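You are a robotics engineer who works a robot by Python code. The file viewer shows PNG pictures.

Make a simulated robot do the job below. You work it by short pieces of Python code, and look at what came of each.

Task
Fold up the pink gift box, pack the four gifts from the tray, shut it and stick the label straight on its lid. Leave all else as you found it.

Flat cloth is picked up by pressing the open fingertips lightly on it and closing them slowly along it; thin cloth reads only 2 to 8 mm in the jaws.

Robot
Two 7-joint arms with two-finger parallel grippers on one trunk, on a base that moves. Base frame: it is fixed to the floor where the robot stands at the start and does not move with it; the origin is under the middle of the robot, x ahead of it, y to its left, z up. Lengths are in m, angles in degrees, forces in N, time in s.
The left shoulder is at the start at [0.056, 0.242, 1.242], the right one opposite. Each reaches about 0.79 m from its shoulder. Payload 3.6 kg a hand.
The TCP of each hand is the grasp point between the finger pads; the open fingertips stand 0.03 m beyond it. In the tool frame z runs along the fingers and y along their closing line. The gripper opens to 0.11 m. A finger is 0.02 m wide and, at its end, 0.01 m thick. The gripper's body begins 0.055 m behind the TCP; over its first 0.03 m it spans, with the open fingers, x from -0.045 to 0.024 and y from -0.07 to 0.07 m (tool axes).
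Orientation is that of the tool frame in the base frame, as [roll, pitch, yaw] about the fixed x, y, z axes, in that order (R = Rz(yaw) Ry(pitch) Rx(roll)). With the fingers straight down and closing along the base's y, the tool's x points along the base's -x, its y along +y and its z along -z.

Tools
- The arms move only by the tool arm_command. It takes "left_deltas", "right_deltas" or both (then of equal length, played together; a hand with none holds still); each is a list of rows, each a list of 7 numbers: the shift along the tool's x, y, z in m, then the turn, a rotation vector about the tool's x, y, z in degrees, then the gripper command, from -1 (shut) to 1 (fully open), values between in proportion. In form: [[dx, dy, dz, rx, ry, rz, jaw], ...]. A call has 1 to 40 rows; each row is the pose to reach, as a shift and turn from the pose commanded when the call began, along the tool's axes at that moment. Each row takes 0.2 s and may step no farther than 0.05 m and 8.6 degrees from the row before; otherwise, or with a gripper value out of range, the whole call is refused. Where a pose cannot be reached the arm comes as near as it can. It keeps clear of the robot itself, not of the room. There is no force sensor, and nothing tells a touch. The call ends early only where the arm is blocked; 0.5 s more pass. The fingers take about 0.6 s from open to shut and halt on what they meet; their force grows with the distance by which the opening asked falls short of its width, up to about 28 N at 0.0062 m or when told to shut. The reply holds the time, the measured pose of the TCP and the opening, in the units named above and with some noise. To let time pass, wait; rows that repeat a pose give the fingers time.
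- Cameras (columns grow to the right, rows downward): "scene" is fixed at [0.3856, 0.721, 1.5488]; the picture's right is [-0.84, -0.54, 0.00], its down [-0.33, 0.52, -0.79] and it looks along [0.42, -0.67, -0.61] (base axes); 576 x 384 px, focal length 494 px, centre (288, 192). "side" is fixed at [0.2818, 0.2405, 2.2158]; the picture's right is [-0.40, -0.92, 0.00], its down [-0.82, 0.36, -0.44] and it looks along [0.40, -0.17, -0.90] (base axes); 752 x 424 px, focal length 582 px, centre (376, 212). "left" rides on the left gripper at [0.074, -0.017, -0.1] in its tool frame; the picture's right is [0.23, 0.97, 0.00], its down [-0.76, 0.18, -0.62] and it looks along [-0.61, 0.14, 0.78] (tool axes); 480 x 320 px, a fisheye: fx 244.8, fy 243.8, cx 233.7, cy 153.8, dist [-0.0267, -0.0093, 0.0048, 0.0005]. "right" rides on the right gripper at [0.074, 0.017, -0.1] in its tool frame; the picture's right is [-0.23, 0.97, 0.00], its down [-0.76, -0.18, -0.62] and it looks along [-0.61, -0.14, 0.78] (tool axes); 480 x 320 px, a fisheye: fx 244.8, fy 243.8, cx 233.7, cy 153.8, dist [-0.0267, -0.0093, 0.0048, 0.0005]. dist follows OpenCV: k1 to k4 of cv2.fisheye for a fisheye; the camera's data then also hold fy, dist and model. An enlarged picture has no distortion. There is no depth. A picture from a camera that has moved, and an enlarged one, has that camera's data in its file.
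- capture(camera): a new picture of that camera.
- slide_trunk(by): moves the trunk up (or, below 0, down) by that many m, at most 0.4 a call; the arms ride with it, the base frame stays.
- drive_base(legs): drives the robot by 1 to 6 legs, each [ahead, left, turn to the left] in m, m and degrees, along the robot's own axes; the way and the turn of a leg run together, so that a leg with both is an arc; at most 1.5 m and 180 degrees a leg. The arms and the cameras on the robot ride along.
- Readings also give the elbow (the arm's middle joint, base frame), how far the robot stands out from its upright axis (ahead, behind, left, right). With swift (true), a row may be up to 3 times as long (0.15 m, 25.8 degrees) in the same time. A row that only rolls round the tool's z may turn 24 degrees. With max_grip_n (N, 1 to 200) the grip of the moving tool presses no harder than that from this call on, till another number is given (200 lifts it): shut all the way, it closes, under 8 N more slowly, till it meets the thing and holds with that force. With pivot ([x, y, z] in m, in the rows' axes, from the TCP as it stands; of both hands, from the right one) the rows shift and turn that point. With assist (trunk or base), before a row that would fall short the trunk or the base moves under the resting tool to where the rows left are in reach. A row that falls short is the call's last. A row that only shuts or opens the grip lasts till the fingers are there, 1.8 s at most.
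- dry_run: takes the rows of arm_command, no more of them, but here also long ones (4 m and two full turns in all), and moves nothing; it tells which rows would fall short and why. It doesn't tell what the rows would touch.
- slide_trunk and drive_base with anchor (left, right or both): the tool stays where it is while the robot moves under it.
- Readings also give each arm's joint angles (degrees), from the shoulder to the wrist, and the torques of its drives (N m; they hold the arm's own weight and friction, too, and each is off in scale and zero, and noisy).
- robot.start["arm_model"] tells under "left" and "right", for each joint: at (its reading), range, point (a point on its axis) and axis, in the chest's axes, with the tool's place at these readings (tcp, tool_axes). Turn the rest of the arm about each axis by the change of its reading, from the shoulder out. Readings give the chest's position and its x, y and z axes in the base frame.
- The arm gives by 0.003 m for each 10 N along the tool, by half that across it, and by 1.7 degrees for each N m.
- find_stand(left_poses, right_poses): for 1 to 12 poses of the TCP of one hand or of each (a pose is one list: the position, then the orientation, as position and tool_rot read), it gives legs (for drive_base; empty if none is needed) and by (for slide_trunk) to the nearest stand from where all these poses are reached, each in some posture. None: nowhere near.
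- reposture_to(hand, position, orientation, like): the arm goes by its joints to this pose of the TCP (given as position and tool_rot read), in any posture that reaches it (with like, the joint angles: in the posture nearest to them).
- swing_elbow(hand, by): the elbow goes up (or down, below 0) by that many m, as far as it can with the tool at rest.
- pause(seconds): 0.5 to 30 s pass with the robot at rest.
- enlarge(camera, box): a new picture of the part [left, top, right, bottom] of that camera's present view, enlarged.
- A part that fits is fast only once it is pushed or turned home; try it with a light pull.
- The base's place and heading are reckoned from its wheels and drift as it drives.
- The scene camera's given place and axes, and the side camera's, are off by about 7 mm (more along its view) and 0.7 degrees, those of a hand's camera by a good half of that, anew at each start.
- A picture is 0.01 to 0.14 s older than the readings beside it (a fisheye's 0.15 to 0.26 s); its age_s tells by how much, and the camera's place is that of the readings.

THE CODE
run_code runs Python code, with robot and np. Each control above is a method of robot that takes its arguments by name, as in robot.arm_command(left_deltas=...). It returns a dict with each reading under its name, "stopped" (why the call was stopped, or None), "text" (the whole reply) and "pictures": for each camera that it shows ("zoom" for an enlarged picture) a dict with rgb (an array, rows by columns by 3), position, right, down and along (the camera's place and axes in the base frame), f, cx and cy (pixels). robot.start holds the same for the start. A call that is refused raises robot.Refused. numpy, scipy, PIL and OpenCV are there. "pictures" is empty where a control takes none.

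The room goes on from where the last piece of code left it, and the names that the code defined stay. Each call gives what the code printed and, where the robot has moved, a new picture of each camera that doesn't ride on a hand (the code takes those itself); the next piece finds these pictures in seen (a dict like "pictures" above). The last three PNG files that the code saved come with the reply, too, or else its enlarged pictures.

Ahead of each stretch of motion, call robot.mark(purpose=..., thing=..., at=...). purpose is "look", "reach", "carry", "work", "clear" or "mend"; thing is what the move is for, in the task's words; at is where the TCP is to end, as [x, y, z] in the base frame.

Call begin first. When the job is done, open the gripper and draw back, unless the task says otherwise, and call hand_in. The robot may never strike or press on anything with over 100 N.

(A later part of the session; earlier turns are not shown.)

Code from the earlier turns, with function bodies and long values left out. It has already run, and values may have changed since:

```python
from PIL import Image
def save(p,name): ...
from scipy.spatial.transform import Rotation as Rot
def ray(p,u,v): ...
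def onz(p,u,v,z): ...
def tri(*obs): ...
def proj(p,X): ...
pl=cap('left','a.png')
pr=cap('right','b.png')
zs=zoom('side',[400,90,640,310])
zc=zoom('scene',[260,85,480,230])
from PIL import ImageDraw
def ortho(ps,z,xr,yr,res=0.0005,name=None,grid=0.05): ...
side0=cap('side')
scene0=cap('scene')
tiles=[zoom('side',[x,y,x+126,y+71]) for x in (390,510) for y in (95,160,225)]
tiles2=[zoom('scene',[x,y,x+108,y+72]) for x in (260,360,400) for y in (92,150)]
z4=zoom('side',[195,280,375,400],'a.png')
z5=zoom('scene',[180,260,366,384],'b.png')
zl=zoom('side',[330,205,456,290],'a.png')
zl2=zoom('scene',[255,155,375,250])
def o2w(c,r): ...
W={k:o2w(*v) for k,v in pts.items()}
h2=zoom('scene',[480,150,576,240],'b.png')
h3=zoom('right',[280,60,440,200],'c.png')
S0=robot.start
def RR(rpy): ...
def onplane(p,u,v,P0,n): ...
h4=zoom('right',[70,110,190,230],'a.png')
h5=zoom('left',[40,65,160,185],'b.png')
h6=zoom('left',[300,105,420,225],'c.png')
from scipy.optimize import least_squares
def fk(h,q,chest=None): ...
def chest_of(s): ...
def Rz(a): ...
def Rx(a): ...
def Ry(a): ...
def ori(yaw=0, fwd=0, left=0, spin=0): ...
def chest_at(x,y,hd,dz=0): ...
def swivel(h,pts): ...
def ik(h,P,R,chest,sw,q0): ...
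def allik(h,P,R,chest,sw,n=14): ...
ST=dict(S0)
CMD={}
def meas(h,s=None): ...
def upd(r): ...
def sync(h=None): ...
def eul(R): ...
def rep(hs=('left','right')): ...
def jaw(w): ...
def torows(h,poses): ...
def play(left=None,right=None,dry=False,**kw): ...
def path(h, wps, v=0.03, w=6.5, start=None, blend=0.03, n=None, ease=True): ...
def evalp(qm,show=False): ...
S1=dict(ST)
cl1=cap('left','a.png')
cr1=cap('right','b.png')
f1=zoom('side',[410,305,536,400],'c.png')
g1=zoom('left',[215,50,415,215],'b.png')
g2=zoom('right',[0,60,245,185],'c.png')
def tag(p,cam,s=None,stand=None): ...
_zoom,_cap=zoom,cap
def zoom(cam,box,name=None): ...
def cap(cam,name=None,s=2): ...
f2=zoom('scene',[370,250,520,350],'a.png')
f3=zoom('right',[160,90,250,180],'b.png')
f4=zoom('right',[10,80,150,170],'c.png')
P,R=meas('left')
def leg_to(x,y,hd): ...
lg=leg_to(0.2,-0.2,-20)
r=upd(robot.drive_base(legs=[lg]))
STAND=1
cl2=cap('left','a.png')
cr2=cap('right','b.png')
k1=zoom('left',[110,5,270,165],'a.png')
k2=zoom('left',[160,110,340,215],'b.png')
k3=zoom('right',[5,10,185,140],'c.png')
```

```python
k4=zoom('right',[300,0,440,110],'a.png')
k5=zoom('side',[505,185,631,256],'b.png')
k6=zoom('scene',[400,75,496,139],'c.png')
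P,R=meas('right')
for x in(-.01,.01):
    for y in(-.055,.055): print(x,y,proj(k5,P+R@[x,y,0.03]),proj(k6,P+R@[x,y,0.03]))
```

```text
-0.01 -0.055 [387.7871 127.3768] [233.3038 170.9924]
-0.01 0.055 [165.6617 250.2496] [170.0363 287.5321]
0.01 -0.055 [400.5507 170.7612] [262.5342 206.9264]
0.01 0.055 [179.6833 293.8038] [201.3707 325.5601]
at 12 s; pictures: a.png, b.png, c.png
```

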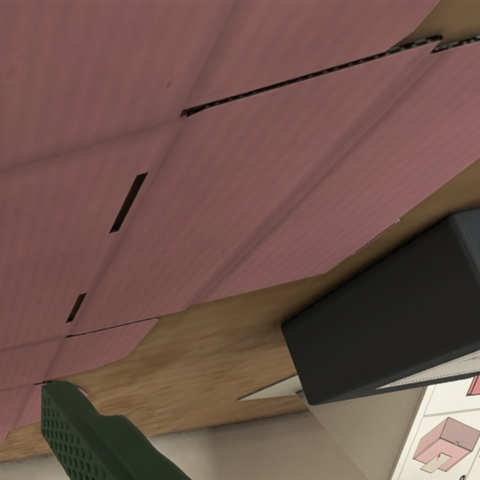

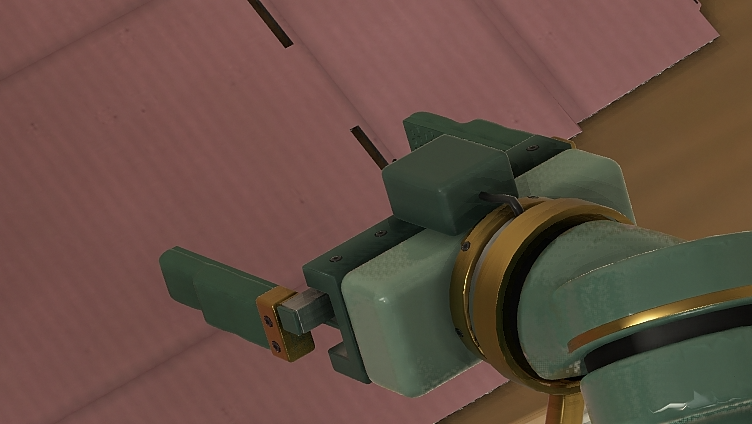

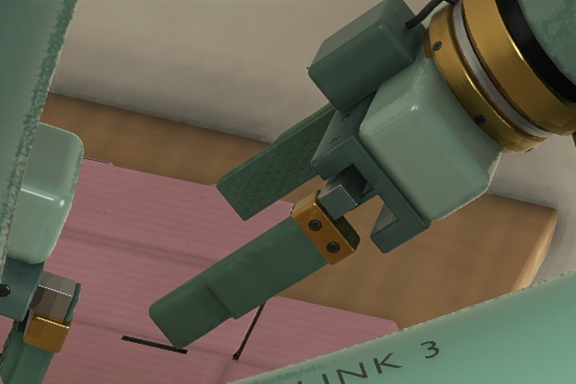

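```python
# blank model points (mm, box frame)
BM=dict(slotLb=(-108.9,38.4),slotLf=(-108.9,-38.4),slotRb=(108.9,38.4),slotRf=(108.9,-38.4),inLb=(-279.6,66.8),inLf=(-279.6,-66.8),inRb=(279.6,66.8),inRf=(279.6,-66.8),
 sideLb=(-195.5,74),sideLf=(-195.5,-74),sideRb=(195.5,74),sideRf=(195.5,-74),earLb1=(-180.5,134),earLf1=(-180.5,-134),earRf1=(180.5,-134),earRb1=(180.5,134),frontR=(112.4,-152),frontL=(-112.4,-152),
 wingL1=(-174.2,214.6),wingL0=(-174.2,262.2),wingR0=(174.2,262.2),wingR1=(174.2,214.6),lidL=(-104.5,294),lidR=(104.5,294),backL=(-112.4,152),backR=(112.4,152))
OBS=[]  # (picture, uv, kind, data)
def addB(p,d):
    for k,uv in d.items(): OBS.append((p,np.array(uv,float),'B',np.array(BM[k])/1000))
def addF(p,h,s,d):
    P,R=meas(h,s)
    for xy,uv in d: OBS.append((p,np.array(uv,float),'F',P+R@np.array([xy[0],xy[1],0.03])))
def addX(p,d):
    for k,uv in d.items(): OBS.append((p,np.array(uv,float),'X',k))
addB(side0,{k:proj(side0,np.r_[W[k],0.843]) for k in BM if k in W})
sc=dict(slotLb=(492.5,734),slotLf=(509.5,886.5),slotRb=(919.5,689),slotRf=(936.5,842),inRb=(1247,599),inRf=(1276,863),inLf=(178,978),sideLb=(311,681),sideLf=(342,976),sideRb=(1080,602),sideRf=(1113,896),lidL=(444,225),lidR=(853,184),wingR0=(998,232),wingL0=(314,303),earLb1=(329,560),earRf1=(1098,1017))
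addB(scene0,{k:proj(scene0,np.r_[o2w(*v),0.843]) for k,v in sc.items()})
addB(k1,dict(inLf=(92,64),inLb=(419,193),sideLb=(367,353),sideLf=(55,272),slotLb=(259.5,462),earLb1=(449,399)))
addB(k2,dict(slotLb=(64,227),earLb1=(269,158),wingL1=(376,194),lidL=(410,286),sideLb=(180,109)))
addB(k3,dict(frontR=(191,224),earRf1=(131,268),slotRf=(376.5,385.5),slotRb=(418.5,424),inRf=(178,412),inRb=(318,458)))
addB(k4,dict(slotLf=(129,203),slotLb=(76.5,307.5),sideLf=(439,40),inLb=(324,273)))
addB(f4,dict(slotLf=(119.5,234.5),slotLb=(217,274),inLf=(415,196),inLb=(458,265),earLb1=(370,294)))
addF(h3,'right',S0,[((.01,.055),(88,182)),((-.01,.055),(88,239))]);addF(h4,'right',S0,[((.01,-.055),(342,86)),((-.01,-.055),(379,159))])
addF(h5,'left',S0,[((.01,-.055),(420,148)),((-.01,-.055),(422,224))]);addF(h6,'left',S0,[((.01,.055),(92,106)),((-.01,.055),(55,173))])
addF(f2,'left',S1,[((-.01,-.055),(357,304)),((.01,-.055),(375,351))])
addF(k6,'right',ST,[((-.01,-.055),(216,184)),((.01,-.055),(245,220))]);addF(k5,'right',ST,[((-.01,-.055),(402,121)),((-.01,.055),(177,246))])
addF(f1,'right',S1,[((-.01,-.055),(315,84)),((-.01,.055),(172,260))])
addX(g1,dict(t_nr=(40,350),t_fr=(55,378),t_fl=(180,326),t_nl=(172,295),m_fr=(343,249),m_nr=(325,226)))
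addX(z4,dict(t_fl=(429,147),t_fr=(608,134),t_nr=(611,193),t_nl=(431,205),m_fr=(211,171),m_nr=(236,215)))
addX(z5,dict(t_fl=(313,147),t_fr=(471,49),t_nr=(517,88),t_nl=(359,192),m_fr=(92,297),m_nr=(157,322)))
addX(zl,dict(l_fl=(238,175),l_fr=(380,113),l_nr=(488,314),l_nl=(342,381)));addX(zl2,dict(l_fl=(201,171),l_fr=(272,96),l_nr=(471,163),l_nl=(407,247)))
addX(f3,dict(l_nr=(103,338),l_nl=(377,311),l_fr=(96,408),l_fl=(304,387)))
CAMS=['side','scene','left','right']
COR={c:np.zeros(6) for c in CAMS};ODO={0:np.zeros(3),1:np.zeros(3)}
def w2o(X,o):  # world -> the robot's reckoned frame
    c=np.array([0.6,-0.3,0]);return c+(np.asarray(X)-c)@Rz(o[2]).T+np.array([o[0],o[1],0])
def o2w3(X,o):
    c=np.array([0.6,-0.3,0]);return c+(np.asarray(X)-np.array([o[0],o[1],0])-c)@Rz(o[2])
def cal(p,cor=None,odo=None,stand=None):
    cor=cor or COR;odo=odo or ODO;c=cor[p['cam']];q=dict(p);st=STAND if stand is None else stand
    Rt=p['tool'][1] if 'tool' in p else np.eye(3)
    dR=Rot.from_rotvec(Rt@np.radians(c[3:])).as_matrix()
    pos=np.array(p['position'])+Rt@c[:3];A=dR@np.array([p['right'],p['down'],p['along']]).T
    src=odo[p['stand']] if 'tool' in p else np.zeros(3)
    pos=w2o(o2w3(pos,src),odo[st]);A=Rz(odo[st][2]-src[2])@A
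    q['position']=pos;q['right'],q['down'],q['along']=A.T;return q
XN=sorted({o[3] for o in OBS if o[2]=='X'})
X0=np.array([tri(*[(o[0],*o[1]) for o in OBS if o[2]=='X' and o[3]==k])[0] for k in XN])
def unpack(x):
    return {c:x[6*i:6*i+6] for i,c in enumerate(CAMS)},{0:np.zeros(3),1:x[24:27]},x[27:32],x[32:].reshape(-1,3)
def res(x,show=False):
    cor,odo,b,X=unpack(x);r=[]
    for p,uv,kind,d in OBS:
        if kind=='F': q=cal(p,cor,odo,p['stand']) if 'tool' in p else cal(p,cor,odo,1 if p is k5 or p is k6 else 0);Y=d
        else:
            q=cal(p,cor,odo,0)
            Y=X[XN.index(d)] if kind=='X' else np.array([b[0],b[1],b[3]])+Rz(b[2])@np.array([d[1],-d[0],0])*b[4]
        dist=np.linalg.norm(Y-q['position']);e=(proj(q,Y)-uv)/p['f']*dist*1000
        own=kind=='F' and 'tool' in p
        r+=list(e/(0.3 if own else 0.8))
        if show and np.abs(e).max()>1.2: print(p['cam'],kind,d,e.round(1))
    for c in CAMS: s=1 if c in('side','scene') else 0.6;r+=list(cor[c][:3]/(0.007*s))+list(cor[c][3:]/(0.6*s))
    r+=list(odo[1]/[0.01,0.01,0.7])+[(b[4]-1)/0.01]
    return np.array(r)
x0=np.r_[np.zeros(27),0.722,-0.376,6,0.843,1,X0.ravel()]
sol=least_squares(res,x0,loss='soft_l1',x_scale='jac');res(sol.x,True)
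COR,ODO,b,X=unpack(sol.x);print(COR,ODO,b,sep='\n');XP=dict(zip(XN,X));print(XP)
print('blank now',w2o([b[0],b[1],b[3]],ODO[1]),b[2]+ODO[1][2])
```

```text
right B [ 0.1124 -0.152 ] [-1.3 -1.2]
right B [ 0.1805 -0.134 ] [ 4.5 43.9]
right B [ 0.2796 -0.0668] [-1.3  3.3]
right B [0.2796 0.0668] [-2.4  2.1]
right B [-0.1089 -0.0384] [-1.2  1.2]
right B [-0.2796  0.0668] [ 1.4 -0. ]
right B [-0.1089 -0.0384] [ 1.4 -2.3]
right B [-0.1089  0.0384] [-0.4 -2. ]
right B [-0.2796 -0.0668] [-0.6 -2.3]
right B [-0.2796  0.0668] [ 1.3 -0.7]
right B [-0.1805  0.134 ] [-0.3  1.2]
left F [ 0.3578 -0.0775  1.0618] [0.  2.1]
scene F [ 0.6667 -0.435   0.9643] [ 0.4 -1.5]
scene F [ 0.6519 -0.4366  0.9509] [ 0.5 -1.6]
side F [ 0.6667 -0.435   0.9643] [ 0.2 -1.4]
side F [ 0.6552 -0.3256  0.9643] [ 1.2 -1.8]
side F [ 0.5187 -0.0566  0.9623] [-1.1  1.5]
left X m_nr [-0.3  2.2]
side X m_nr [-0.2  1.6]
scene X t_nr [0.  1.3]
{'side': array([ 0.0045, -0.0036, -0.0016,  0.2371,  0.1046,  0.1294]), 'scene': array([-0.0013, -0.001 , -0.002 , -0.334 , -0.072 , -0.0659]), 'left': array([-0.0089,  0.0021,  0.0115,  0.1022,  0.0791,  0.1632]), 'right': array([ 0.0004, -0.0011,  0.002 , -0.4622, -0.0181, -0.1146])}
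{0: array([0., 0., 0.]), 1: array([-0.0031,  0.0028, -0.2071])}
[ 0.7184 -0.3632  6.0517  0.8596  0.9823]
{'l_fl': array([0.7948, 0.0484, 0.935 ]), 'l_fr': array([ 0.7977, -0.027 ,  0.9341]), 'l_nl': array([0.6813, 0.0446, 0.9335]), 'l_nr': array([ 0.6841, -0.0313,  0.9334]), 'm_fr': array([0.7303, 0.3982, 0.8785]), 'm_nr': array([0.6945, 0.3924, 0.8779]), 't_fl': array([0.6873, 0.2605, 0.8816]), 't_fr': array([0.6486, 0.1488, 0.8806]), 't_nl': array([0.6505, 0.2728, 0.8804]), 't_nr': array([0.6119, 0.1621, 0.879 ])}
blank now [ 0.7151 -0.3608  0.8596] 5.844634799002947
at 12 s; pictures: none, as the robot has not moved
```

```python
OBS=[o for o in OBS if not(o[0] is k3 and tuple(o[1])==(131,268))]
BM['earRf2']=(155.5,-147);addB(k3,dict(earRf2=(131,268),earRf1=(136,310)))
sol=least_squares(res,x0,loss='soft_l1',x_scale='jac');res(sol.x,True)
COR,ODO,b,X=unpack(sol.x);print(sol.cost,COR,ODO,b,sep='\n')
# each hand camera alone, uncorrected, against the blank's known shape
for ps in([k1,k2],[k3,k4],[f4]):
    ob=[o for o in OBS if any(o[0] is p for p in ps) and o[2]=='B']
    def f(b): return np.concatenate([(proj(p,np.array([b[0],b[1],b[3]])+Rz(b[2])@np.array([d[1],-d[0],0]))-uv)/p['f']*250 for p,uv,_,d in ob])
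    s=least_squares(f,[0.72,-0.37,6,0.845]);print(ps[0]['cam'],s.x,s.fun.round(1))
print({k:v for k,v in k1.items() if k!='rgb'});print({k:v for k,v in cl2.items() if k!='rgb'})
```

```text
right B [ 0.2796 -0.0668] [-0.3  3.2]
right B [0.2796 0.0668] [-1.9  2. ]
right B [-0.1089 -0.0384] [-1.3  1.2]
right B [-0.2796  0.0668] [ 1.6 -0. ]
right B [-0.1089 -0.0384] [ 1.5 -2.6]
right B [-0.1089  0.0384] [-0.3 -2.1]
right B [-0.2796 -0.0668] [-0.6 -2.5]
right B [-0.2796  0.0668] [ 1.3 -0.7]
left F [ 0.3578 -0.0775  1.0618] [0.  2.1]
scene F [ 0.6667 -0.435   0.9643] [ 0.5 -1.5]
scene F [ 0.6519 -0.4366  0.9509] [ 0.6 -1.6]
side F [ 0.6667 -0.435   0.9643] [ 0.3 -1.4]
side F [ 0.6552 -0.3256  0.9643] [ 1.3 -1.8]
side F [ 0.5187 -0.0566  0.9623] [-1.2  1.5]
left X m_nr [-0.3  2.3]
side X m_nr [-0.2  1.6]
scene X t_nr [-0.   1.3]
73.5985732778769
{'side': array([ 0.0046, -0.0037, -0.0013,  0.243 ,  0.1113,  0.1128]), 'scene': array([-0.0011, -0.0009, -0.0018, -0.3304, -0.0659, -0.0832]), 'left': array([-0.009 ,  0.0021,  0.0115,  0.0953,  0.0991,  0.1642]), 'right': array([ 0.0003, -0.001 ,  0.0019, -0.4329,  0.0307, -0.1115])}
{0: array([0., 0., 0.]), 1: array([-0.0029,  0.0029, -0.1724])}
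[ 0.7183 -0.3634  6.035   0.8595  0.9825]
left [ 0.7108 -0.359   5.9279  0.8668] [-0.  -0.5  0.3 -0.1 -0.3  0.2  0.3  0.8 -0.  -0.4  0.1 -0.3  0.1 -0.4 -0.3  0.2  0.2 -0.2 -0.   0.2 -0.3  0.5]
right [ 0.718  -0.3619  5.6192  0.8581] [-0.9 -1.4  0.3  0.2 -0.6 -0.4  0.7  1.  -0.8  0.2 -1.9  1.1 -0.7  0.7  0.5  0.5  1.5  0.2  0.5  0.   1.1 -0.5]
right [ 0.7214 -0.3715  5.6355  0.8613] [ 0.5 -0.5 -0.5 -0.4 -0.5 -0.3  0.7  0.6 -0.2  1.2]
{'position': array([ 0.6479, -0.0386,  1.1239]), 'right': array([0.8616, 0.467 , 0.1992]), 'down': array([ 0.2423, -0.723 ,  0.647 ]), 'along': array([ 0.4462, -0.5091, -0.7361]), 'f': 559.6, 'cx': 378.0, 'cy': 451.3, 'age_s': 0.167, 'cam': 'left', 'stand': 1, 'tool': (array([ 0.703 , -0.1007,  1.0308]), array([[-0.2588,  0.9453,  0.1984],
       [ 0.9659,  0.254 ,  0.0496],
       [-0.0035,  0.2045, -0.9789]]))}
{'position': array([ 0.6479, -0.0386,  1.1239]), 'right': array([0.8616, 0.467 , 0.1992]), 'down': array([ 0.2423, -0.723 ,  0.647 ]), 'along': array([ 0.4462, -0.5091, -0.7361]), 'f': 244.8, 'cx': 233.7, 'cy': 153.8, 'fy': 243.8, 'dist': array([-0.0267, -0.0093,  0.0048,  0.0005]), 'model': 'fisheye', 'age_s': 0.167, 'cam': 'left', 'stand': 1, 'tool': (array([ 0.703 , -0.1007,  1.0308]), array([[-0.2588,  0.9453,  0.1984],
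       [ 0.9659,  0.254 ,  0.0496],
       [-0.0035,  0.2045, -0.9789]]))}
at 12 s; pictures: none, as the robot has not moved
```

```python
BOX=np.array([0.7153,-0.3608,5.86]);ZT=0.8565;SC=0.9825
def bx(u,v,h,B=None):
    B=BOX if B is None else B
    return np.array([B[0],B[1],ZT])+Rz(B[2])@np.array([v,-u,h])/1000
def unbx(X,B=None):
    B=BOX if B is None else B
    d=Rz(-B[2])@(np.asarray(X)-np.array([B[0],B[1],ZT]))*1000;return np.array([-d[1],d[0],d[2]])
def at(X,R,off): return np.asarray(X)-R@np.array(off,float)   # TCP that puts tool point off at X
def holdR(h,B=None):
    B=BOX if B is None else B
    R=ori(B[2],42);return at(bx(0,10,h,B),R,[0.01,0,0.03]),R,1.0
tg=holdR(3+14)
robot.mark(purpose='reach',thing='pink gift box',at=list(map(float,holdR(3)[0])))
play(right=path('right',[tg],v=0.03));rep(['right'])
cr3=cap('right','a.png');m1=zoom('right',[90,60,210,160],'b.png');m2=zoom('right',[300,30,420,130],'c.png')
for k in('slotRb','slotRf'): print(k,proj(cal(m1),bx(*np.array(BM[k])*SC,3)))
for k in('slotLb','slotLf'): print(k,proj(cal(m2),bx(*np.array(BM[k])*SC,3)))
```

```text
right P [ 0.7115 -0.3608  0.9031] err mm [-1.2  0.3  0.6] rot err [-0.1  0.1  0.1] open 0.1102 
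    q [ 44.   9. -59.  90.  36. -80.  58.] elb [0.3517, -0.5438, 1.0065] tq [15.76, -3.07, 4.84, 3.49, -0.26, 0.2, 0.08]
slotRb [126.7505 334.2924]
slotRf [-237.2892  205.9098]
slotLb [217.4129 280.125 ]
slotLf [465.1246  28.0075]
at 13 s; pictures: scene, side, a.png, b.png, c.png
```

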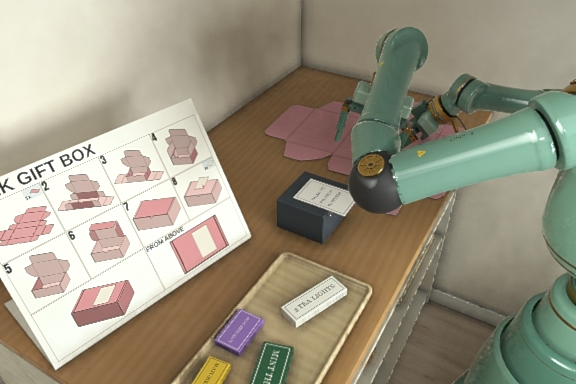

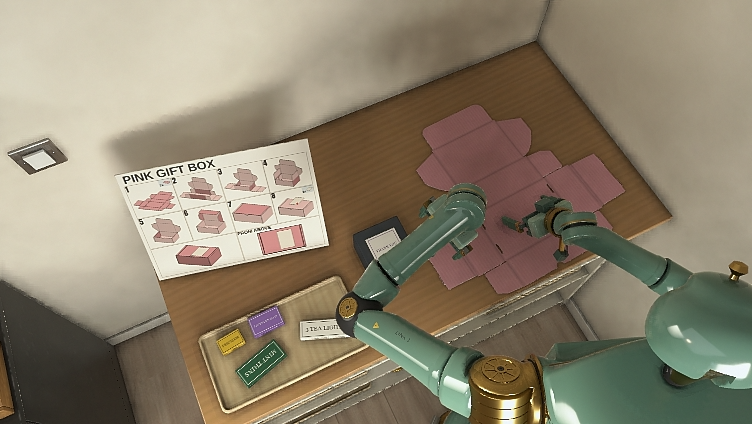

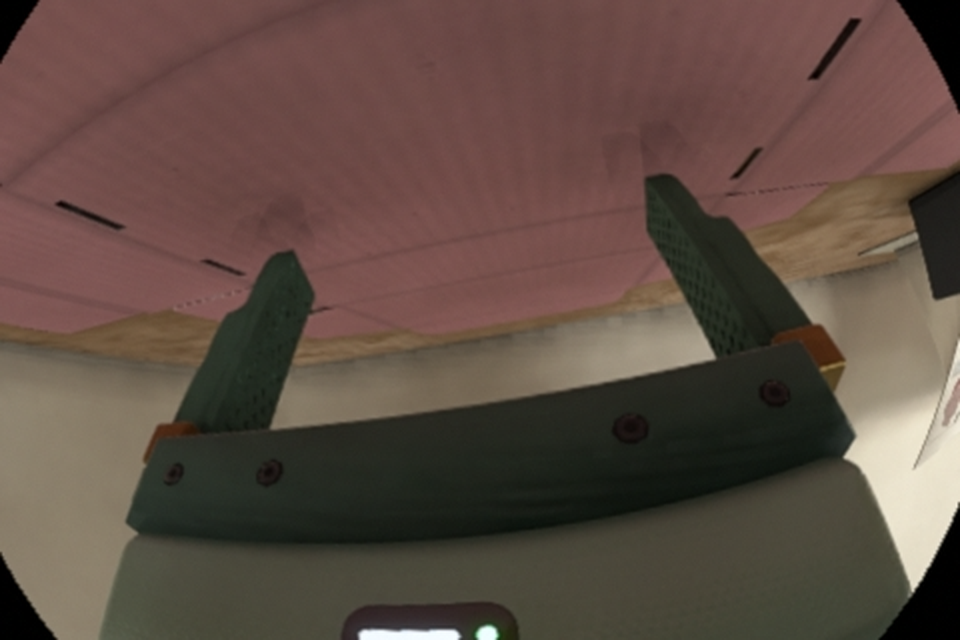

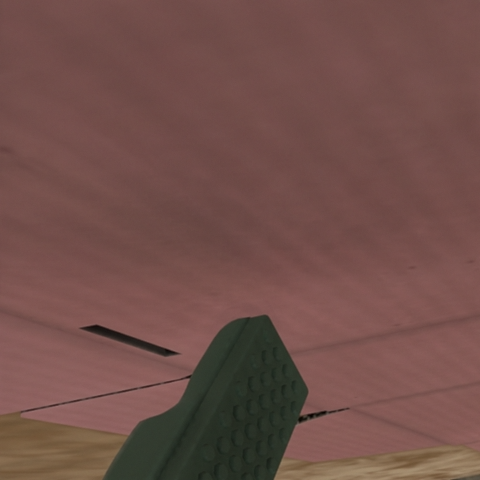

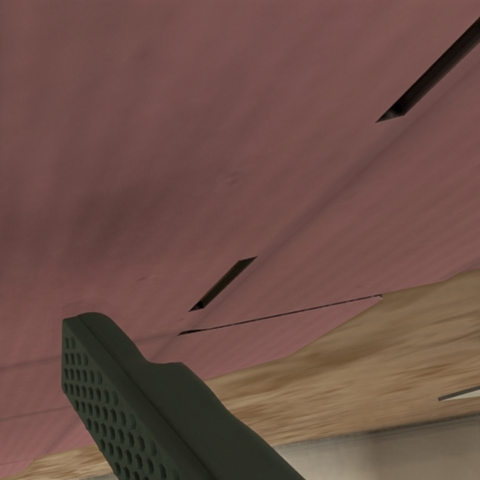

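```python
robot.mark(purpose='work',thing='pink gift box',at=list(map(float,holdR(1)[0])))
play(right=path('right',[holdR(1.0)],v=0.008));rep(['right'])
P,R=meas('right');print('tip',unbx(P+R@[0.01,0.057,0.03]),unbx(P+R@[0.01,-0.057,0.03]),ST['chest position'])
m1=zoom('right',[90,80,190,160],'b.png');m2=zoom('right',[300,50,400,130],'c.png')
```

```text
right P [ 0.7133 -0.3604  0.8921] err mm [0.6 0.7 5.6] rot err [ 0.1 -0.6  0.1] open 0.1101 
    q [ 44.   9. -59.  88.  34. -76.  58.] elb [0.3505, -0.5417, 1.005] tq [8.43, -1.38, 1.13, 1.45, 0.4, -0.36, 0.04]
tip [-57.6336  10.8573   6.7483] [56.3661 11.1358  6.7483] [0.2329, -0.2158, 1.2431]
at 14 s; pictures: scene, side, b.png, c.png
```

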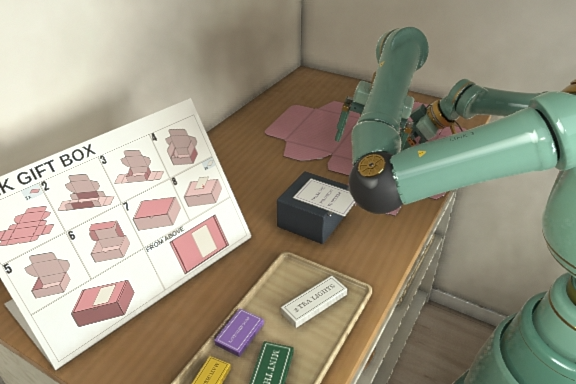

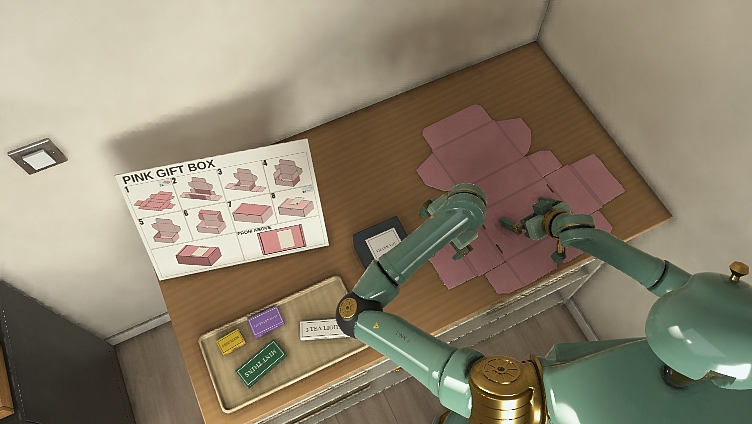

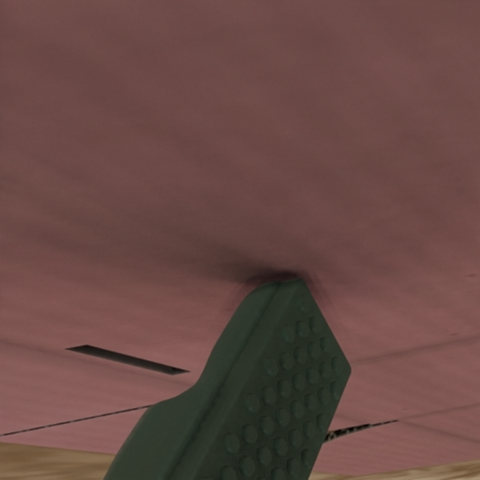

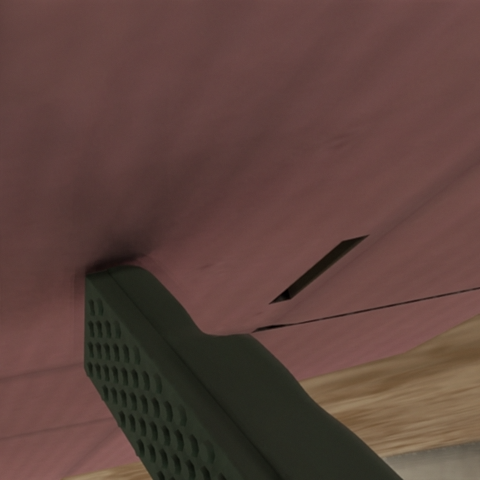

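```python
S2=dict(ST)
addB(m1,dict(slotRb=(128,360)));addB(m2,dict(slotLb=(320,269.5)))
addB(cr3,dict(slotRf=(45,107.3),slotLf=(417.5,24.5),slotRb=(111.5,133.6),slotLb=(373.5,81.5)))
# finger observations: remember the tool axis so that the visible finger length can be fitted
FZ={}
for i,o in enumerate(OBS):
    if o[2]=='F':
        p=o[0]
        FZ[i]=(p['tool'][1] if 'tool' in p else meas('left',S1)[1] if p is f2 else meas('right',S1)[1] if p is f1 else cr2['tool'][1])[:,2]
def res(x,show=False):
    cor,odo,b,X=unpack(x[:-1]);dz=x[-1];r=[]
    for i,(p,uv,kind,d) in enumerate(OBS):
        if kind=='F': q=cal(p,cor,odo,p['stand']) if 'tool' in p else cal(p,cor,odo,1 if p is k5 or p is k6 else 0);Y=d+FZ[i]*dz
        else:
            q=cal(p,cor,odo,0)
            Y=X[XN.index(d)] if kind=='X' else np.array([b[0],b[1],b[3]])+Rz(b[2])@np.array([d[1],-d[0],0])*b[4]
        dist=np.linalg.norm(Y-q['position']);e=(proj(q,Y)-uv)/p['f']*dist*1000
        own=kind=='F' and 'tool' in p
        r+=list(e/(0.4 if own else 0.8))
        if show and np.abs(e).max()>1.2: print(p['cam'],kind,d,e.round(1))
    for c in CAMS: s=1 if c in('side','scene') else 0.6;r+=list(cor[c][:3]/(0.007*s))+list(cor[c][3:]/(0.6*s))
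    r+=list(odo[1]/[0.01,0.01,0.7])+[(b[4]-1)/0.02,(b[3]-0.863)/0.0007]
    return np.array(r)
sol=least_squares(res,np.r_[sol.x[:len(x0)],0],loss='soft_l1',x_scale='jac');res(sol.x,True)
COR,ODO,b,X=unpack(sol.x[:-1]);print(sol.cost,COR,ODO,b,sol.x[-1],sep='\n');XP=dict(zip(XN,X))
print('blank now',w2o([b[0],b[1],b[3]],ODO[1]),b[2]+ODO[1][2])
```

```text
right B [ 0.1089 -0.0384] [1.1 1.3]
right B [ 0.2796 -0.0668] [-1.   4.1]
right B [0.2796 0.0668] [-2.1  2.4]
right B [-0.1089 -0.0384] [-0.6  1.8]
right B [-0.1089  0.0384] [-0.2  1.2]
right B [-0.1955 -0.074 ] [1.1 2.1]
right B [-0.1089 -0.0384] [ 1.4 -1.6]
right B [-0.1089  0.0384] [-0.5 -1.5]
right B [-0.2796 -0.0668] [-0.3 -1.9]
right B [-0.2796  0.0668] [ 1.4 -0.6]
right B [-0.1805  0.134 ] [-0.3  1.3]
left F [ 0.3578 -0.0775  1.0618] [0.1 2.1]
left F [0.3378 0.0325 1.0618] [ 0.9 -1.3]
scene F [ 0.6519 -0.4366  0.9509] [ 0.4 -1.2]
side F [ 0.6667 -0.435   0.9643] [ 0.5 -1.5]
side F [ 0.6552 -0.3256  0.9643] [ 1.5 -1.5]
side F [ 0.5187 -0.0566  0.9623] [-1.   1.3]
left X m_nr [-0.3  2.3]
side X m_nr [-0.2  1.6]
scene X t_nr [0.  1.3]
right B [ 0.1555 -0.147 ] [-0.3  1.2]
right B [0.1089 0.0384] [ 1.7 -0.6]
75.29871604187318
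{'side': array([ 0.0042, -0.0046, -0.0018,  0.2693,  0.105 , -0.0521]), 'scene': array([-0.0002, -0.0026, -0.0013, -0.3489, -0.09  , -0.2623]), 'left': array([-0.0089,  0.0025,  0.0093,  0.1819, -0.0247,  0.365 ]), 'right': array([ 0.0005, -0.0008, -0.0003, -0.4106, -0.1635,  0.0088])}
{0: array([0., 0., 0.]), 1: array([-0.0014,  0.0032, -0.2175])}
[ 0.7151 -0.3633  5.8615  0.8625  0.9797]
-0.0024170921113463905
blank now [ 0.7134 -0.3606  0.8625] 5.643984525029225
at 14 s; pictures: none, as the robot has not moved
```

```python
ZT=0.860;SC=0.98;BOX=np.array([0.7140,-0.3606,5.7])
sd=cap('side')
ortho([cal(side0)],0.86,(0.45,0.95),(-0.78,0.15),0.0008,'a.png',0.05)
print('disp',[tri((cal(zl),*a),(cal(zl2),*b))[0] for a,b in [((175,150),(134,183)),((395,54),(246,66)),((272,335),(326,250)),((494,240),(428,128))]])
print({k:w2o(v,ODO[1]) for k,v in XP.items() if k[0]=='l'})
B1=np.array([0.61,-0.32,15])
Rl0=ori(15,8,-2,-90)
tgt=at(bx(-97.5,301,0,B1),Rl0,[-0.01,0,0.03]);print(tgt)
play(left=path('left',[(tgt+[0,0,0.03],Rl0,-1),(tgt,Rl0,-1)]),dry=True)
print(ik('left',tgt,Rl0,chest_of(ST),55,ST['left_joint angles']))
```

```text
disp [array([0.8183, 0.0713, 0.9334]), array([ 0.8224, -0.0465,  0.933 ]), array([0.7129, 0.0664, 0.9337]), array([ 0.715 , -0.0488,  0.9325])]
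{'l_fl': array([0.7926, 0.0494, 0.9377]), 'l_fr': array([ 0.7949, -0.0259,  0.9367]), 'l_nl': array([0.6793, 0.0463, 0.936 ]), 'l_nr': array([ 0.6817, -0.0295,  0.9358])}
[ 0.8686 -0.1383  0.8893]
every row is in reach
(array([  60.5246,   26.0327,  -48.9661,   58.2885,   78.0015, -102.58  ,   -2.4582]), np.float64(3.315917924412363e-13))
at 14 s; pictures: scene, side, a.png
```

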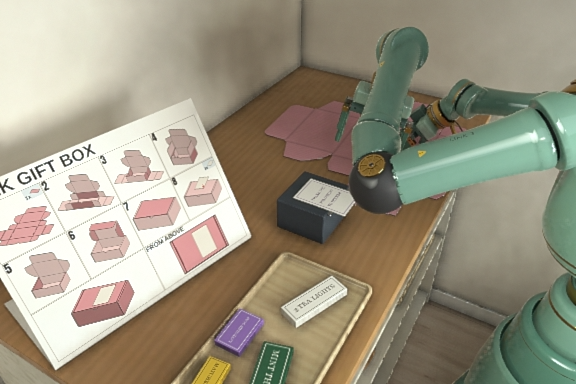

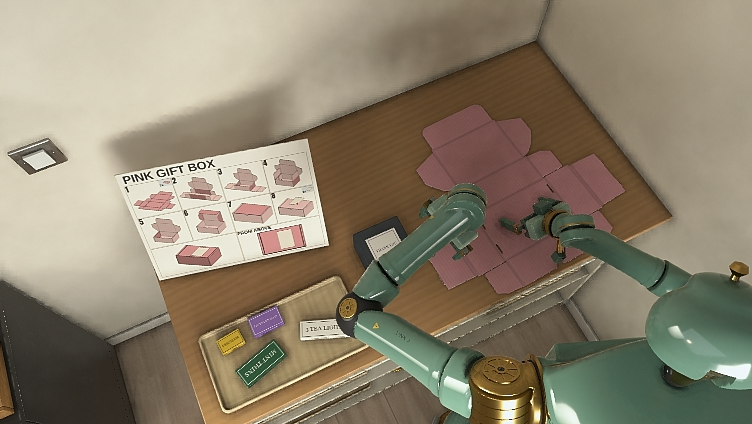

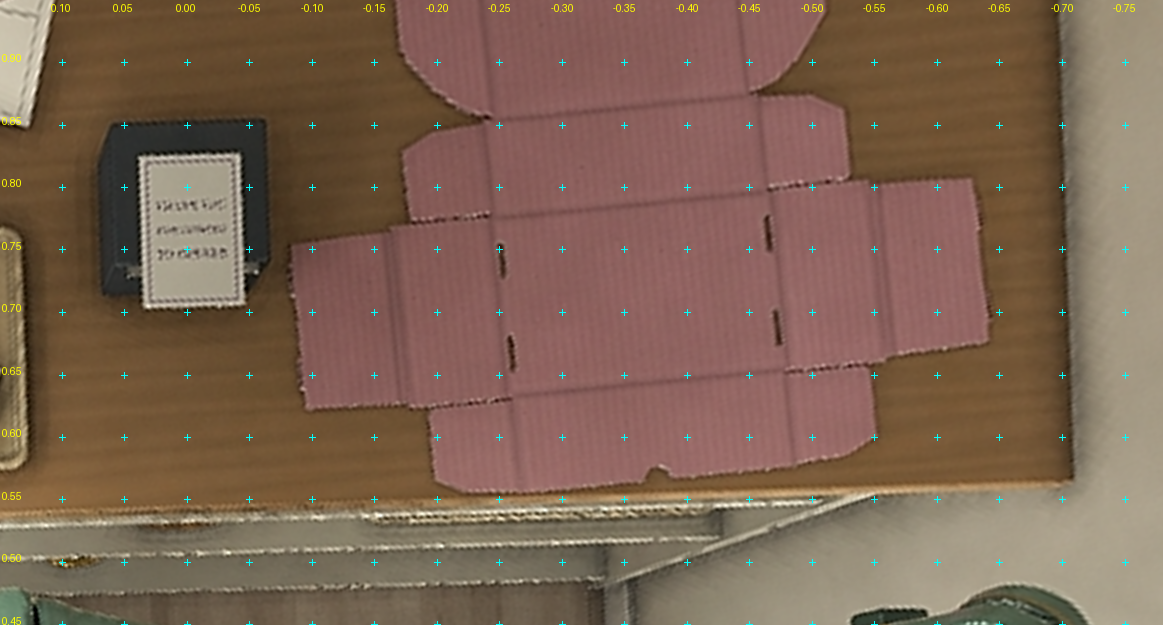

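```python
Rl0=ori(15,4,0,-90)
hov=at(bx(-97.5-14,303,22,B1),Rl0,[-0.01,0,0.03])
robot.mark(purpose='carry',thing='pink gift box',at=list(map(float,holdR(0.3,B1)[0])))
mid=np.array([0.66,-0.348,10.0])
rp=path('right',[holdR(0.3,BOX+[-0.004,0,0]),holdR(0.3,mid),holdR(0.3,B1)],v=0.014,w=3,blend=0.01)
lp=path('left',[(hov+[-0.03,0,0.04],Rl0,-1),(hov,Rl0,-1)],n=len(rp),blend=0.02)
print(len(rp))
play(left=lp,right=rp);rep()
cl=cap('left','a.png');cr=cap('right','b.png')
```

```text
10
left P [ 0.8688 -0.1221  0.9117] err mm [-0.4  2.7 -0.2] rot err [0.3 0.3 0.2] open 0.0 
    q [  61.   24.  -40.   56.   80. -115.   -2.] elb [0.6083, 0.0222, 1.0924] tq [19.45, 2.21, 3.1, 4.67, -0.03, -0.32, 0.03]
right P [ 0.6046 -0.32    0.8921] err mm [-2.8  0.7  2.8] rot err [-0.  -0.2 -0.3] open 0.1098 
    q [ 34.  17. -65. 111.  34. -85.  62.] elb [0.2917, -0.5624, 0.9784] tq [7.37, -2.37, 1.29, 2.7, 0.35, -0.27, -0.06]
at 17 s; pictures: scene, side, a.png, b.png
```

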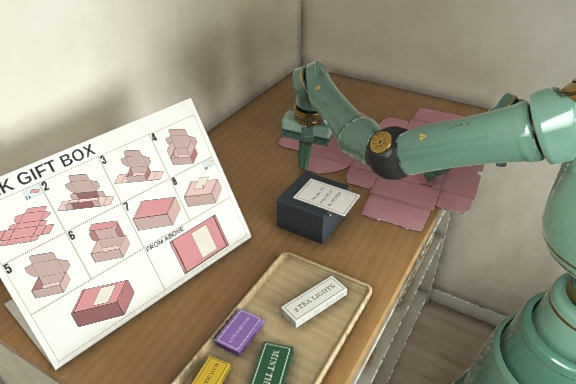

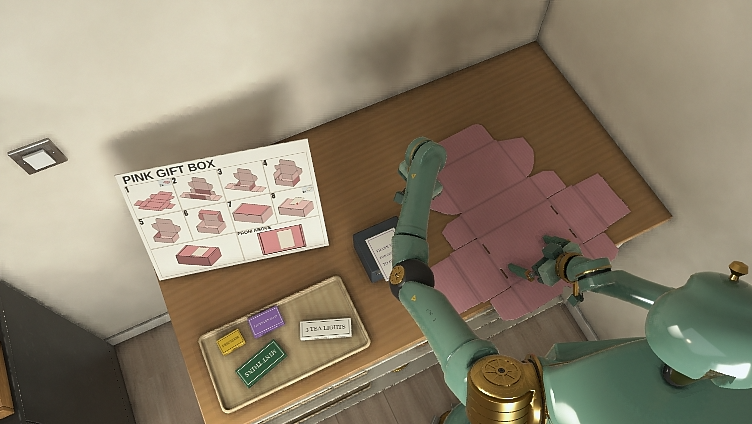

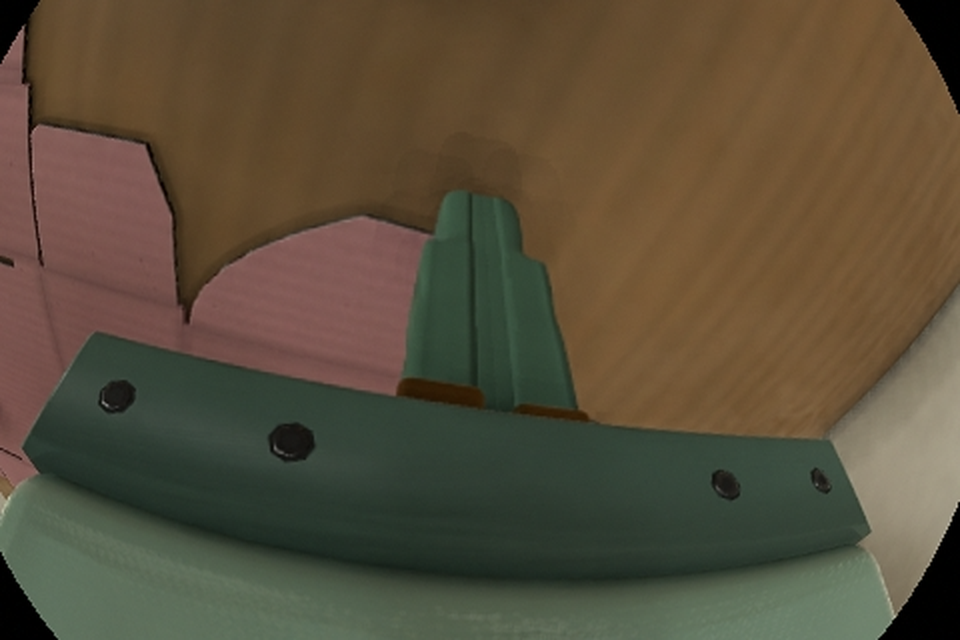

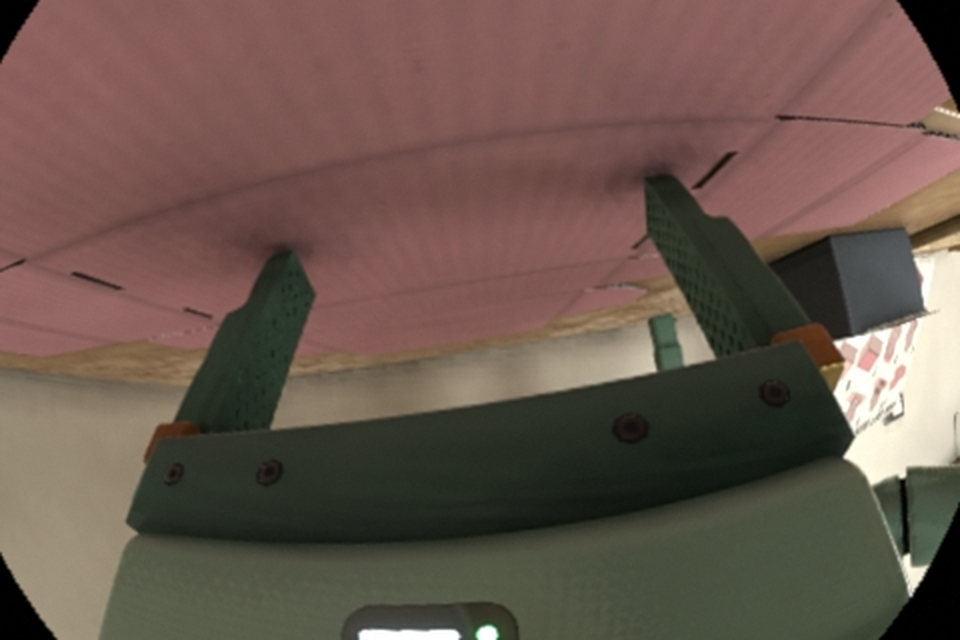

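```python
# panels in flat coordinates (true mm); hinge = (parent, point, axis); angles fold inward
def mir(p): return [(-a,b) for a,b in p]
ear=[(110.1,73.5),(172,74.5),(176.9,78.6),(176.9,131.3),(152.3,144),(110.1,147.5)]
wing=[(102.4,151),(113,152.5),(125,157),(138,166),(150,179),(160,193),(170.7,210.3),(170.7,257),(102.4,282)]
inner=[(198.3,-68.5),(274,-65.5),(274,-50),(276.3,-49),(276.3,-26),(274,-25),(274,25),(276.3,26),(276.3,49),(274,50),(274,65.5),(198.3,68.5)]
PAN={'base':(None,None,None,[(-113.1,-71.8),(113.1,-71.8),(113.1,71.8),(-113.1,71.8)]),
'front':('base',(0,-71.8),(-1,0),[(-110.1,-71.8),(110.1,-71.8),(110.1,-149),(11,-149),(8,-141),(0,-138),(-8,-141),(-11,-149),(-110.1,-149)]),
'back':('base',(0,71.8),(1,0),[(-110.1,71.8),(110.1,71.8),(110.1,149),(-110.1,149)]),
'lid':('back',(0,149),(1,0),[(-102.4,149),(102.4,149),(102.4,288),(-102.4,288)]),
'flap':('lid',(0,288),(1,0),[(-97.5,288),(97.5,288),(97.5,338),(94.5,349),(86,357),(75,360),(-75,360),(-86,357),(-94.5,349),(-97.5,338)])}
for s,n in((1,'R'),(-1,'L')):
    m=(lambda p:p) if s==1 else mir;ax=(0,-s)
    PAN['eb'+n]=('back',(s*110.1,0),ax,m(ear));PAN['ef'+n]=('front',(s*110.1,0),ax,m([(a,-b) for a,b in ear]))
    PAN['w'+n]=('lid',(s*102.4,0),ax,m(wing))
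    PAN['side'+n]=('base',(s*113.1,0),ax,m([(113.1,-72.5),(191.6,-72.5),(191.6,72.5),(113.1,72.5)]))
    PAN['sp'+n]=('side'+n,(s*191.6,0),ax,m([(191.6,-68.5),(198.3,-68.5),(198.3,68.5),(191.6,68.5)]))
    PAN['in'+n]=('sp'+n,(s*198.3,0),ax,m(inner))
HM=1.6
def pT(k,A):
    par,p,ax,_=PAN[k]
    if par is None: return np.eye(3),np.zeros(3)
    R0,t0=pT(par,A);p=np.array([p[0],p[1],HM]);R=Rot.from_rotvec(np.radians(A.get(k,0))*np.array([ax[0],ax[1],0.])).as_matrix()
    return R0@R,t0+R0@(p-R@p)
def pp(k,A,u,v,h=3.2,B=None):
    R,t=pT(k,A);return bx(*(R@np.array([u,v,h])+t),B=B)
def overlay(p,A,name,B=None,s=1,h=3.2,keys=None):
    q=cal(p);I=Image.fromarray(p['rgb']).resize((p['rgb'].shape[1]*s,p['rgb'].shape[0]*s),Image.LANCZOS);d=ImageDraw.Draw(I)
    polys=[(k,PAN[k][3]) for k in(keys or PAN)]+[('base',[(a*106.7+i*2.2,b*37.6+j*14.7) for i,j in((-1,-1),(1,-1),(1,1),(-1,1))]) for a in(-1,1) for b in(-1,1)]
    for k,pl in polys:
        X=np.array([pp(k,A,u,v,h,B) for u,v in pl+pl[:1]]);X=np.concatenate([np.linspace(X[i],X[i+1],6) for i in range(len(X)-1)])
        if ((X-q['position'])@q['along']).min()<0.01: continue
        d.line([tuple((a+0.5)*s-0.5) for a in proj(q,X)],fill=(0,255,255),width=1)
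    I.save(name)
def fitbox(obs,A=None,free=(),B=None,fixB=False,show=True):
    # obs: (picture, panel, (u,v[,h]), (col,row))
    A=dict(A or {});B0=BOX if B is None else B;qs={id(o[0]):cal(o[0]) for o in obs}
    def f(x):
        a=dict(A);a.update(zip(free,x[3:]));r=[]
        for p,k,uvh,px in obs:
            q=qs[id(p)];X=pp(k,a,*uvh,B=x[:3]) if len(uvh)==2 else pp(k,a,uvh[0],uvh[1],uvh[2],x[:3])
            r+=list((proj(q,X)-px)/q['f']*np.linalg.norm(X-q['position'])*1000)
        r+=list((x[:3]-B0)/(np.array([1e-5,1e-5,1e-3]) if fixB else np.array([0.1,0.1,30])))
        r+=[(x[3+i]-A.get(k,0))/100 for i,k in enumerate(free)]
        return np.array(r)
    s=least_squares(f,np.r_[B0,[A.get(k,0) for k in free]],x_scale=np.r_[0.001,0.001,0.3,np.ones(len(free))],loss='soft_l1')
    A.update(zip(free,s.x[3:]))
    if show: print('box',s.x[:3],{k:round(float(A[k]),1) for k in free},'res',s.fun[:2*len(obs)].round(1))
    return s.x[:3],A
sd=zoom('side',[420,115,650,325],'a.png')
ob=[(cr,'base',(106.7,-37.6),(48.5,140.3)),(cr,'base',(106.7,37.6),(99,156.5)),(cr,'base',(-106.7,-37.6),(357.5,85)),(cl,'wL',(-170.7,210.3),(181.5,108)),(cl,'ebL',(-176.9,131.3),(73,72)),(cl,'back',(-110.1,149),(89,152))]
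BOX,_=fitbox(ob,B=np.array([0.66,-0.34,10]))
overlay(sd,{},'a.png');overlay(cl,{},'b.png',s=2);overlay(cr,{},'c.png',s=2)
P,R=meas('right');print('tips',unbx(P+R@[0.01,0.057,0.03]),unbx(P+R@[0.01,-0.057,0.03]))
```

```text
box [ 0.6518 -0.3369  6.1694] {} res [ 1.1  0.1  1.1  0.5  1.4  0.8 -2.6  0.3 -1.1  0.6  0.3  1.3]
tips [-80.1035 -41.0217   3.085 ] [ 32.6255 -24.0467   3.2324]
at 17 s; pictures: a.png, b.png, c.png
```

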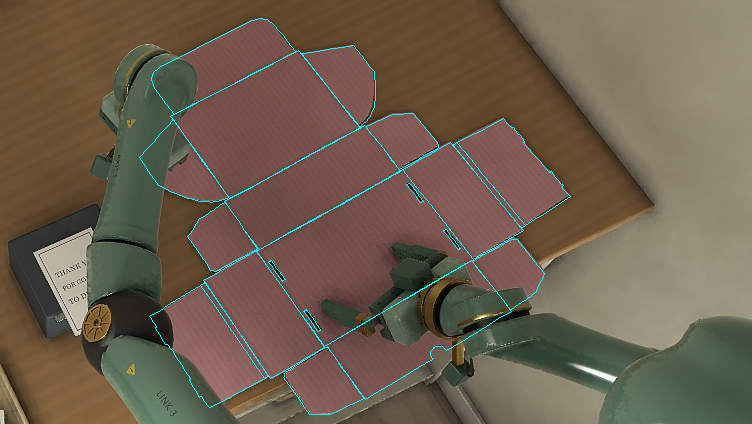

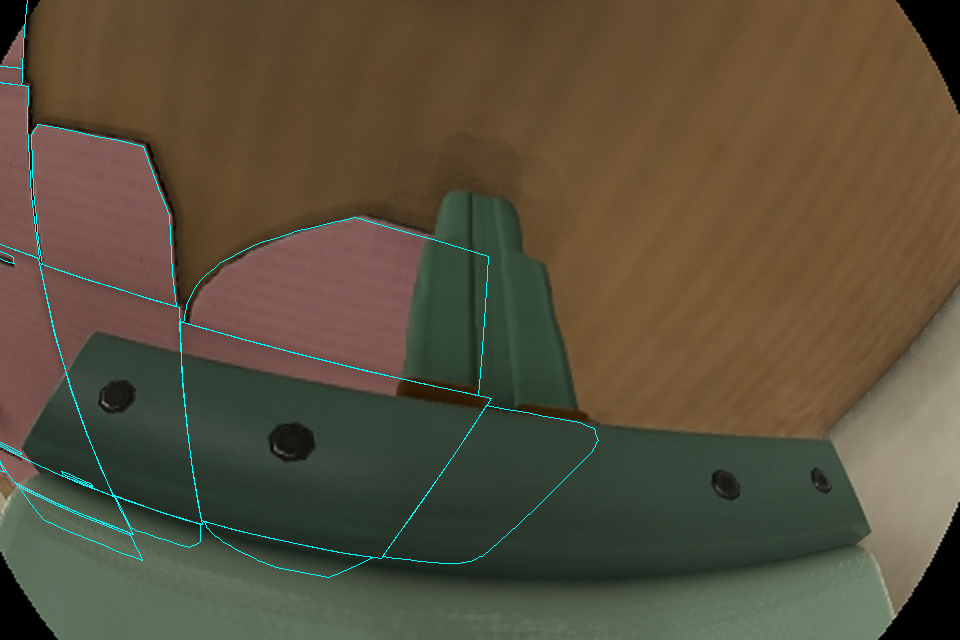

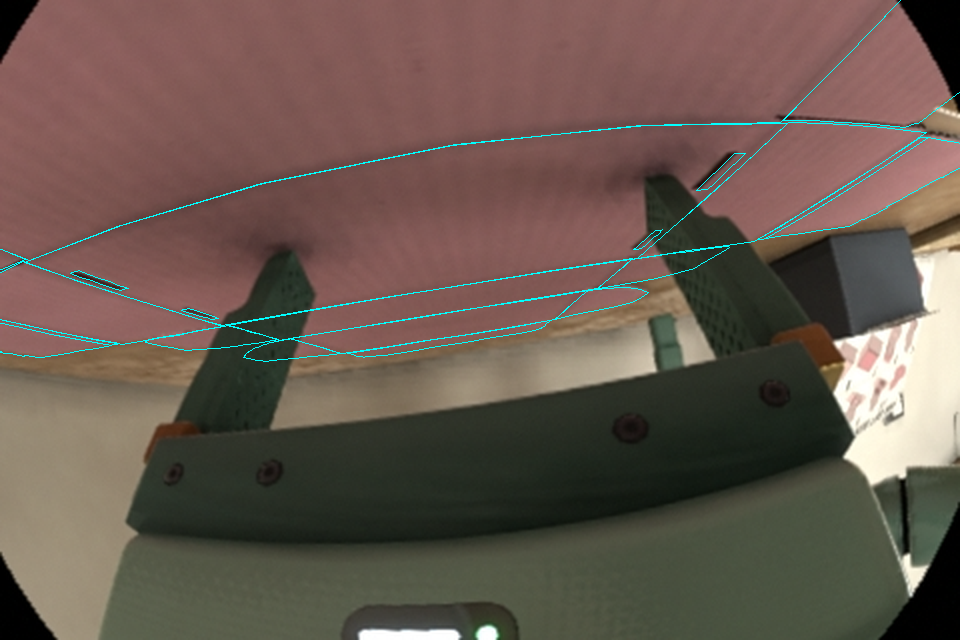

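```python
def holdR(h,B=None,u=0,v=25):
    B=BOX if B is None else B
    R=ori(B[2],42);return at(bx(u,v,h,B),R,[0.01,0,0.03]),R,1.0
B2=np.array([0.598,-0.317,BOX[2]])
robot.mark(purpose='mend',thing='pink gift box',at=list(map(float,holdR(3)[0])))
P,R=CMD['right']
play(right=path('right',[(P+[0.002,0,0.013],R),holdR(13),holdR(-2)],v=0.022,blend=0.008));rep(['right'])
robot.mark(purpose='carry',thing='pink gift box',at=list(map(float,holdR(3,B2)[0])))
Rl0=ori(6,8,0,-90)
hov=at(bx(-97.5-12,303,15,B2),Rl0,[-0.01,0,0.03])
rp=path('right',[holdR(-2,B2)],v=0.007)
play(right=rp,left=path('left',[(hov,Rl0,-1)],n=len(rp)));rep()
cl=cap('left','a.png');cr=cap('right','b.png');sd=zoom('side',[420,135,650,345],'c.png')
```

```text
right P [ 0.6648 -0.3342  0.8917] err mm [0.7 1.4 4.7] rot err [ 0.  -0.3  0. ] open 0.1099 
    q [ 38.  10. -61.  99.  31. -84.  64.] elb [0.3278, -0.5381, 0.9845] tq [7.86, -2.46, 1.44, 2.02, 0.33, -0.19, 0.15]
left P [ 0.8825 -0.167   0.9028] err mm [ 0.2 -0.9 -1.9] rot err [0.1 0.2 0.1] open 0.0 
    q [  64.   18.  -43.   49.   73. -106.  -14.] elb [0.6096, -0.0125, 1.0974] tq [19.87, 2.15, 2.55, 4.93, 0.0, -0.29, 0.07]
right P [ 0.6116 -0.3164  0.8918] err mm [ 1.3 -0.7  4.8] rot err [ 0.1 -0.6 -0.2] open 0.1099 
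    q [ 31.  12. -63. 109.  28. -91.  70.] elb [0.2913, -0.5366, 0.9667] tq [4.86, -0.86, 1.26, 1.03, 0.52, -0.18, 0.07]
at 21 s; pictures: scene, side, a.png, b.png, c.png
```

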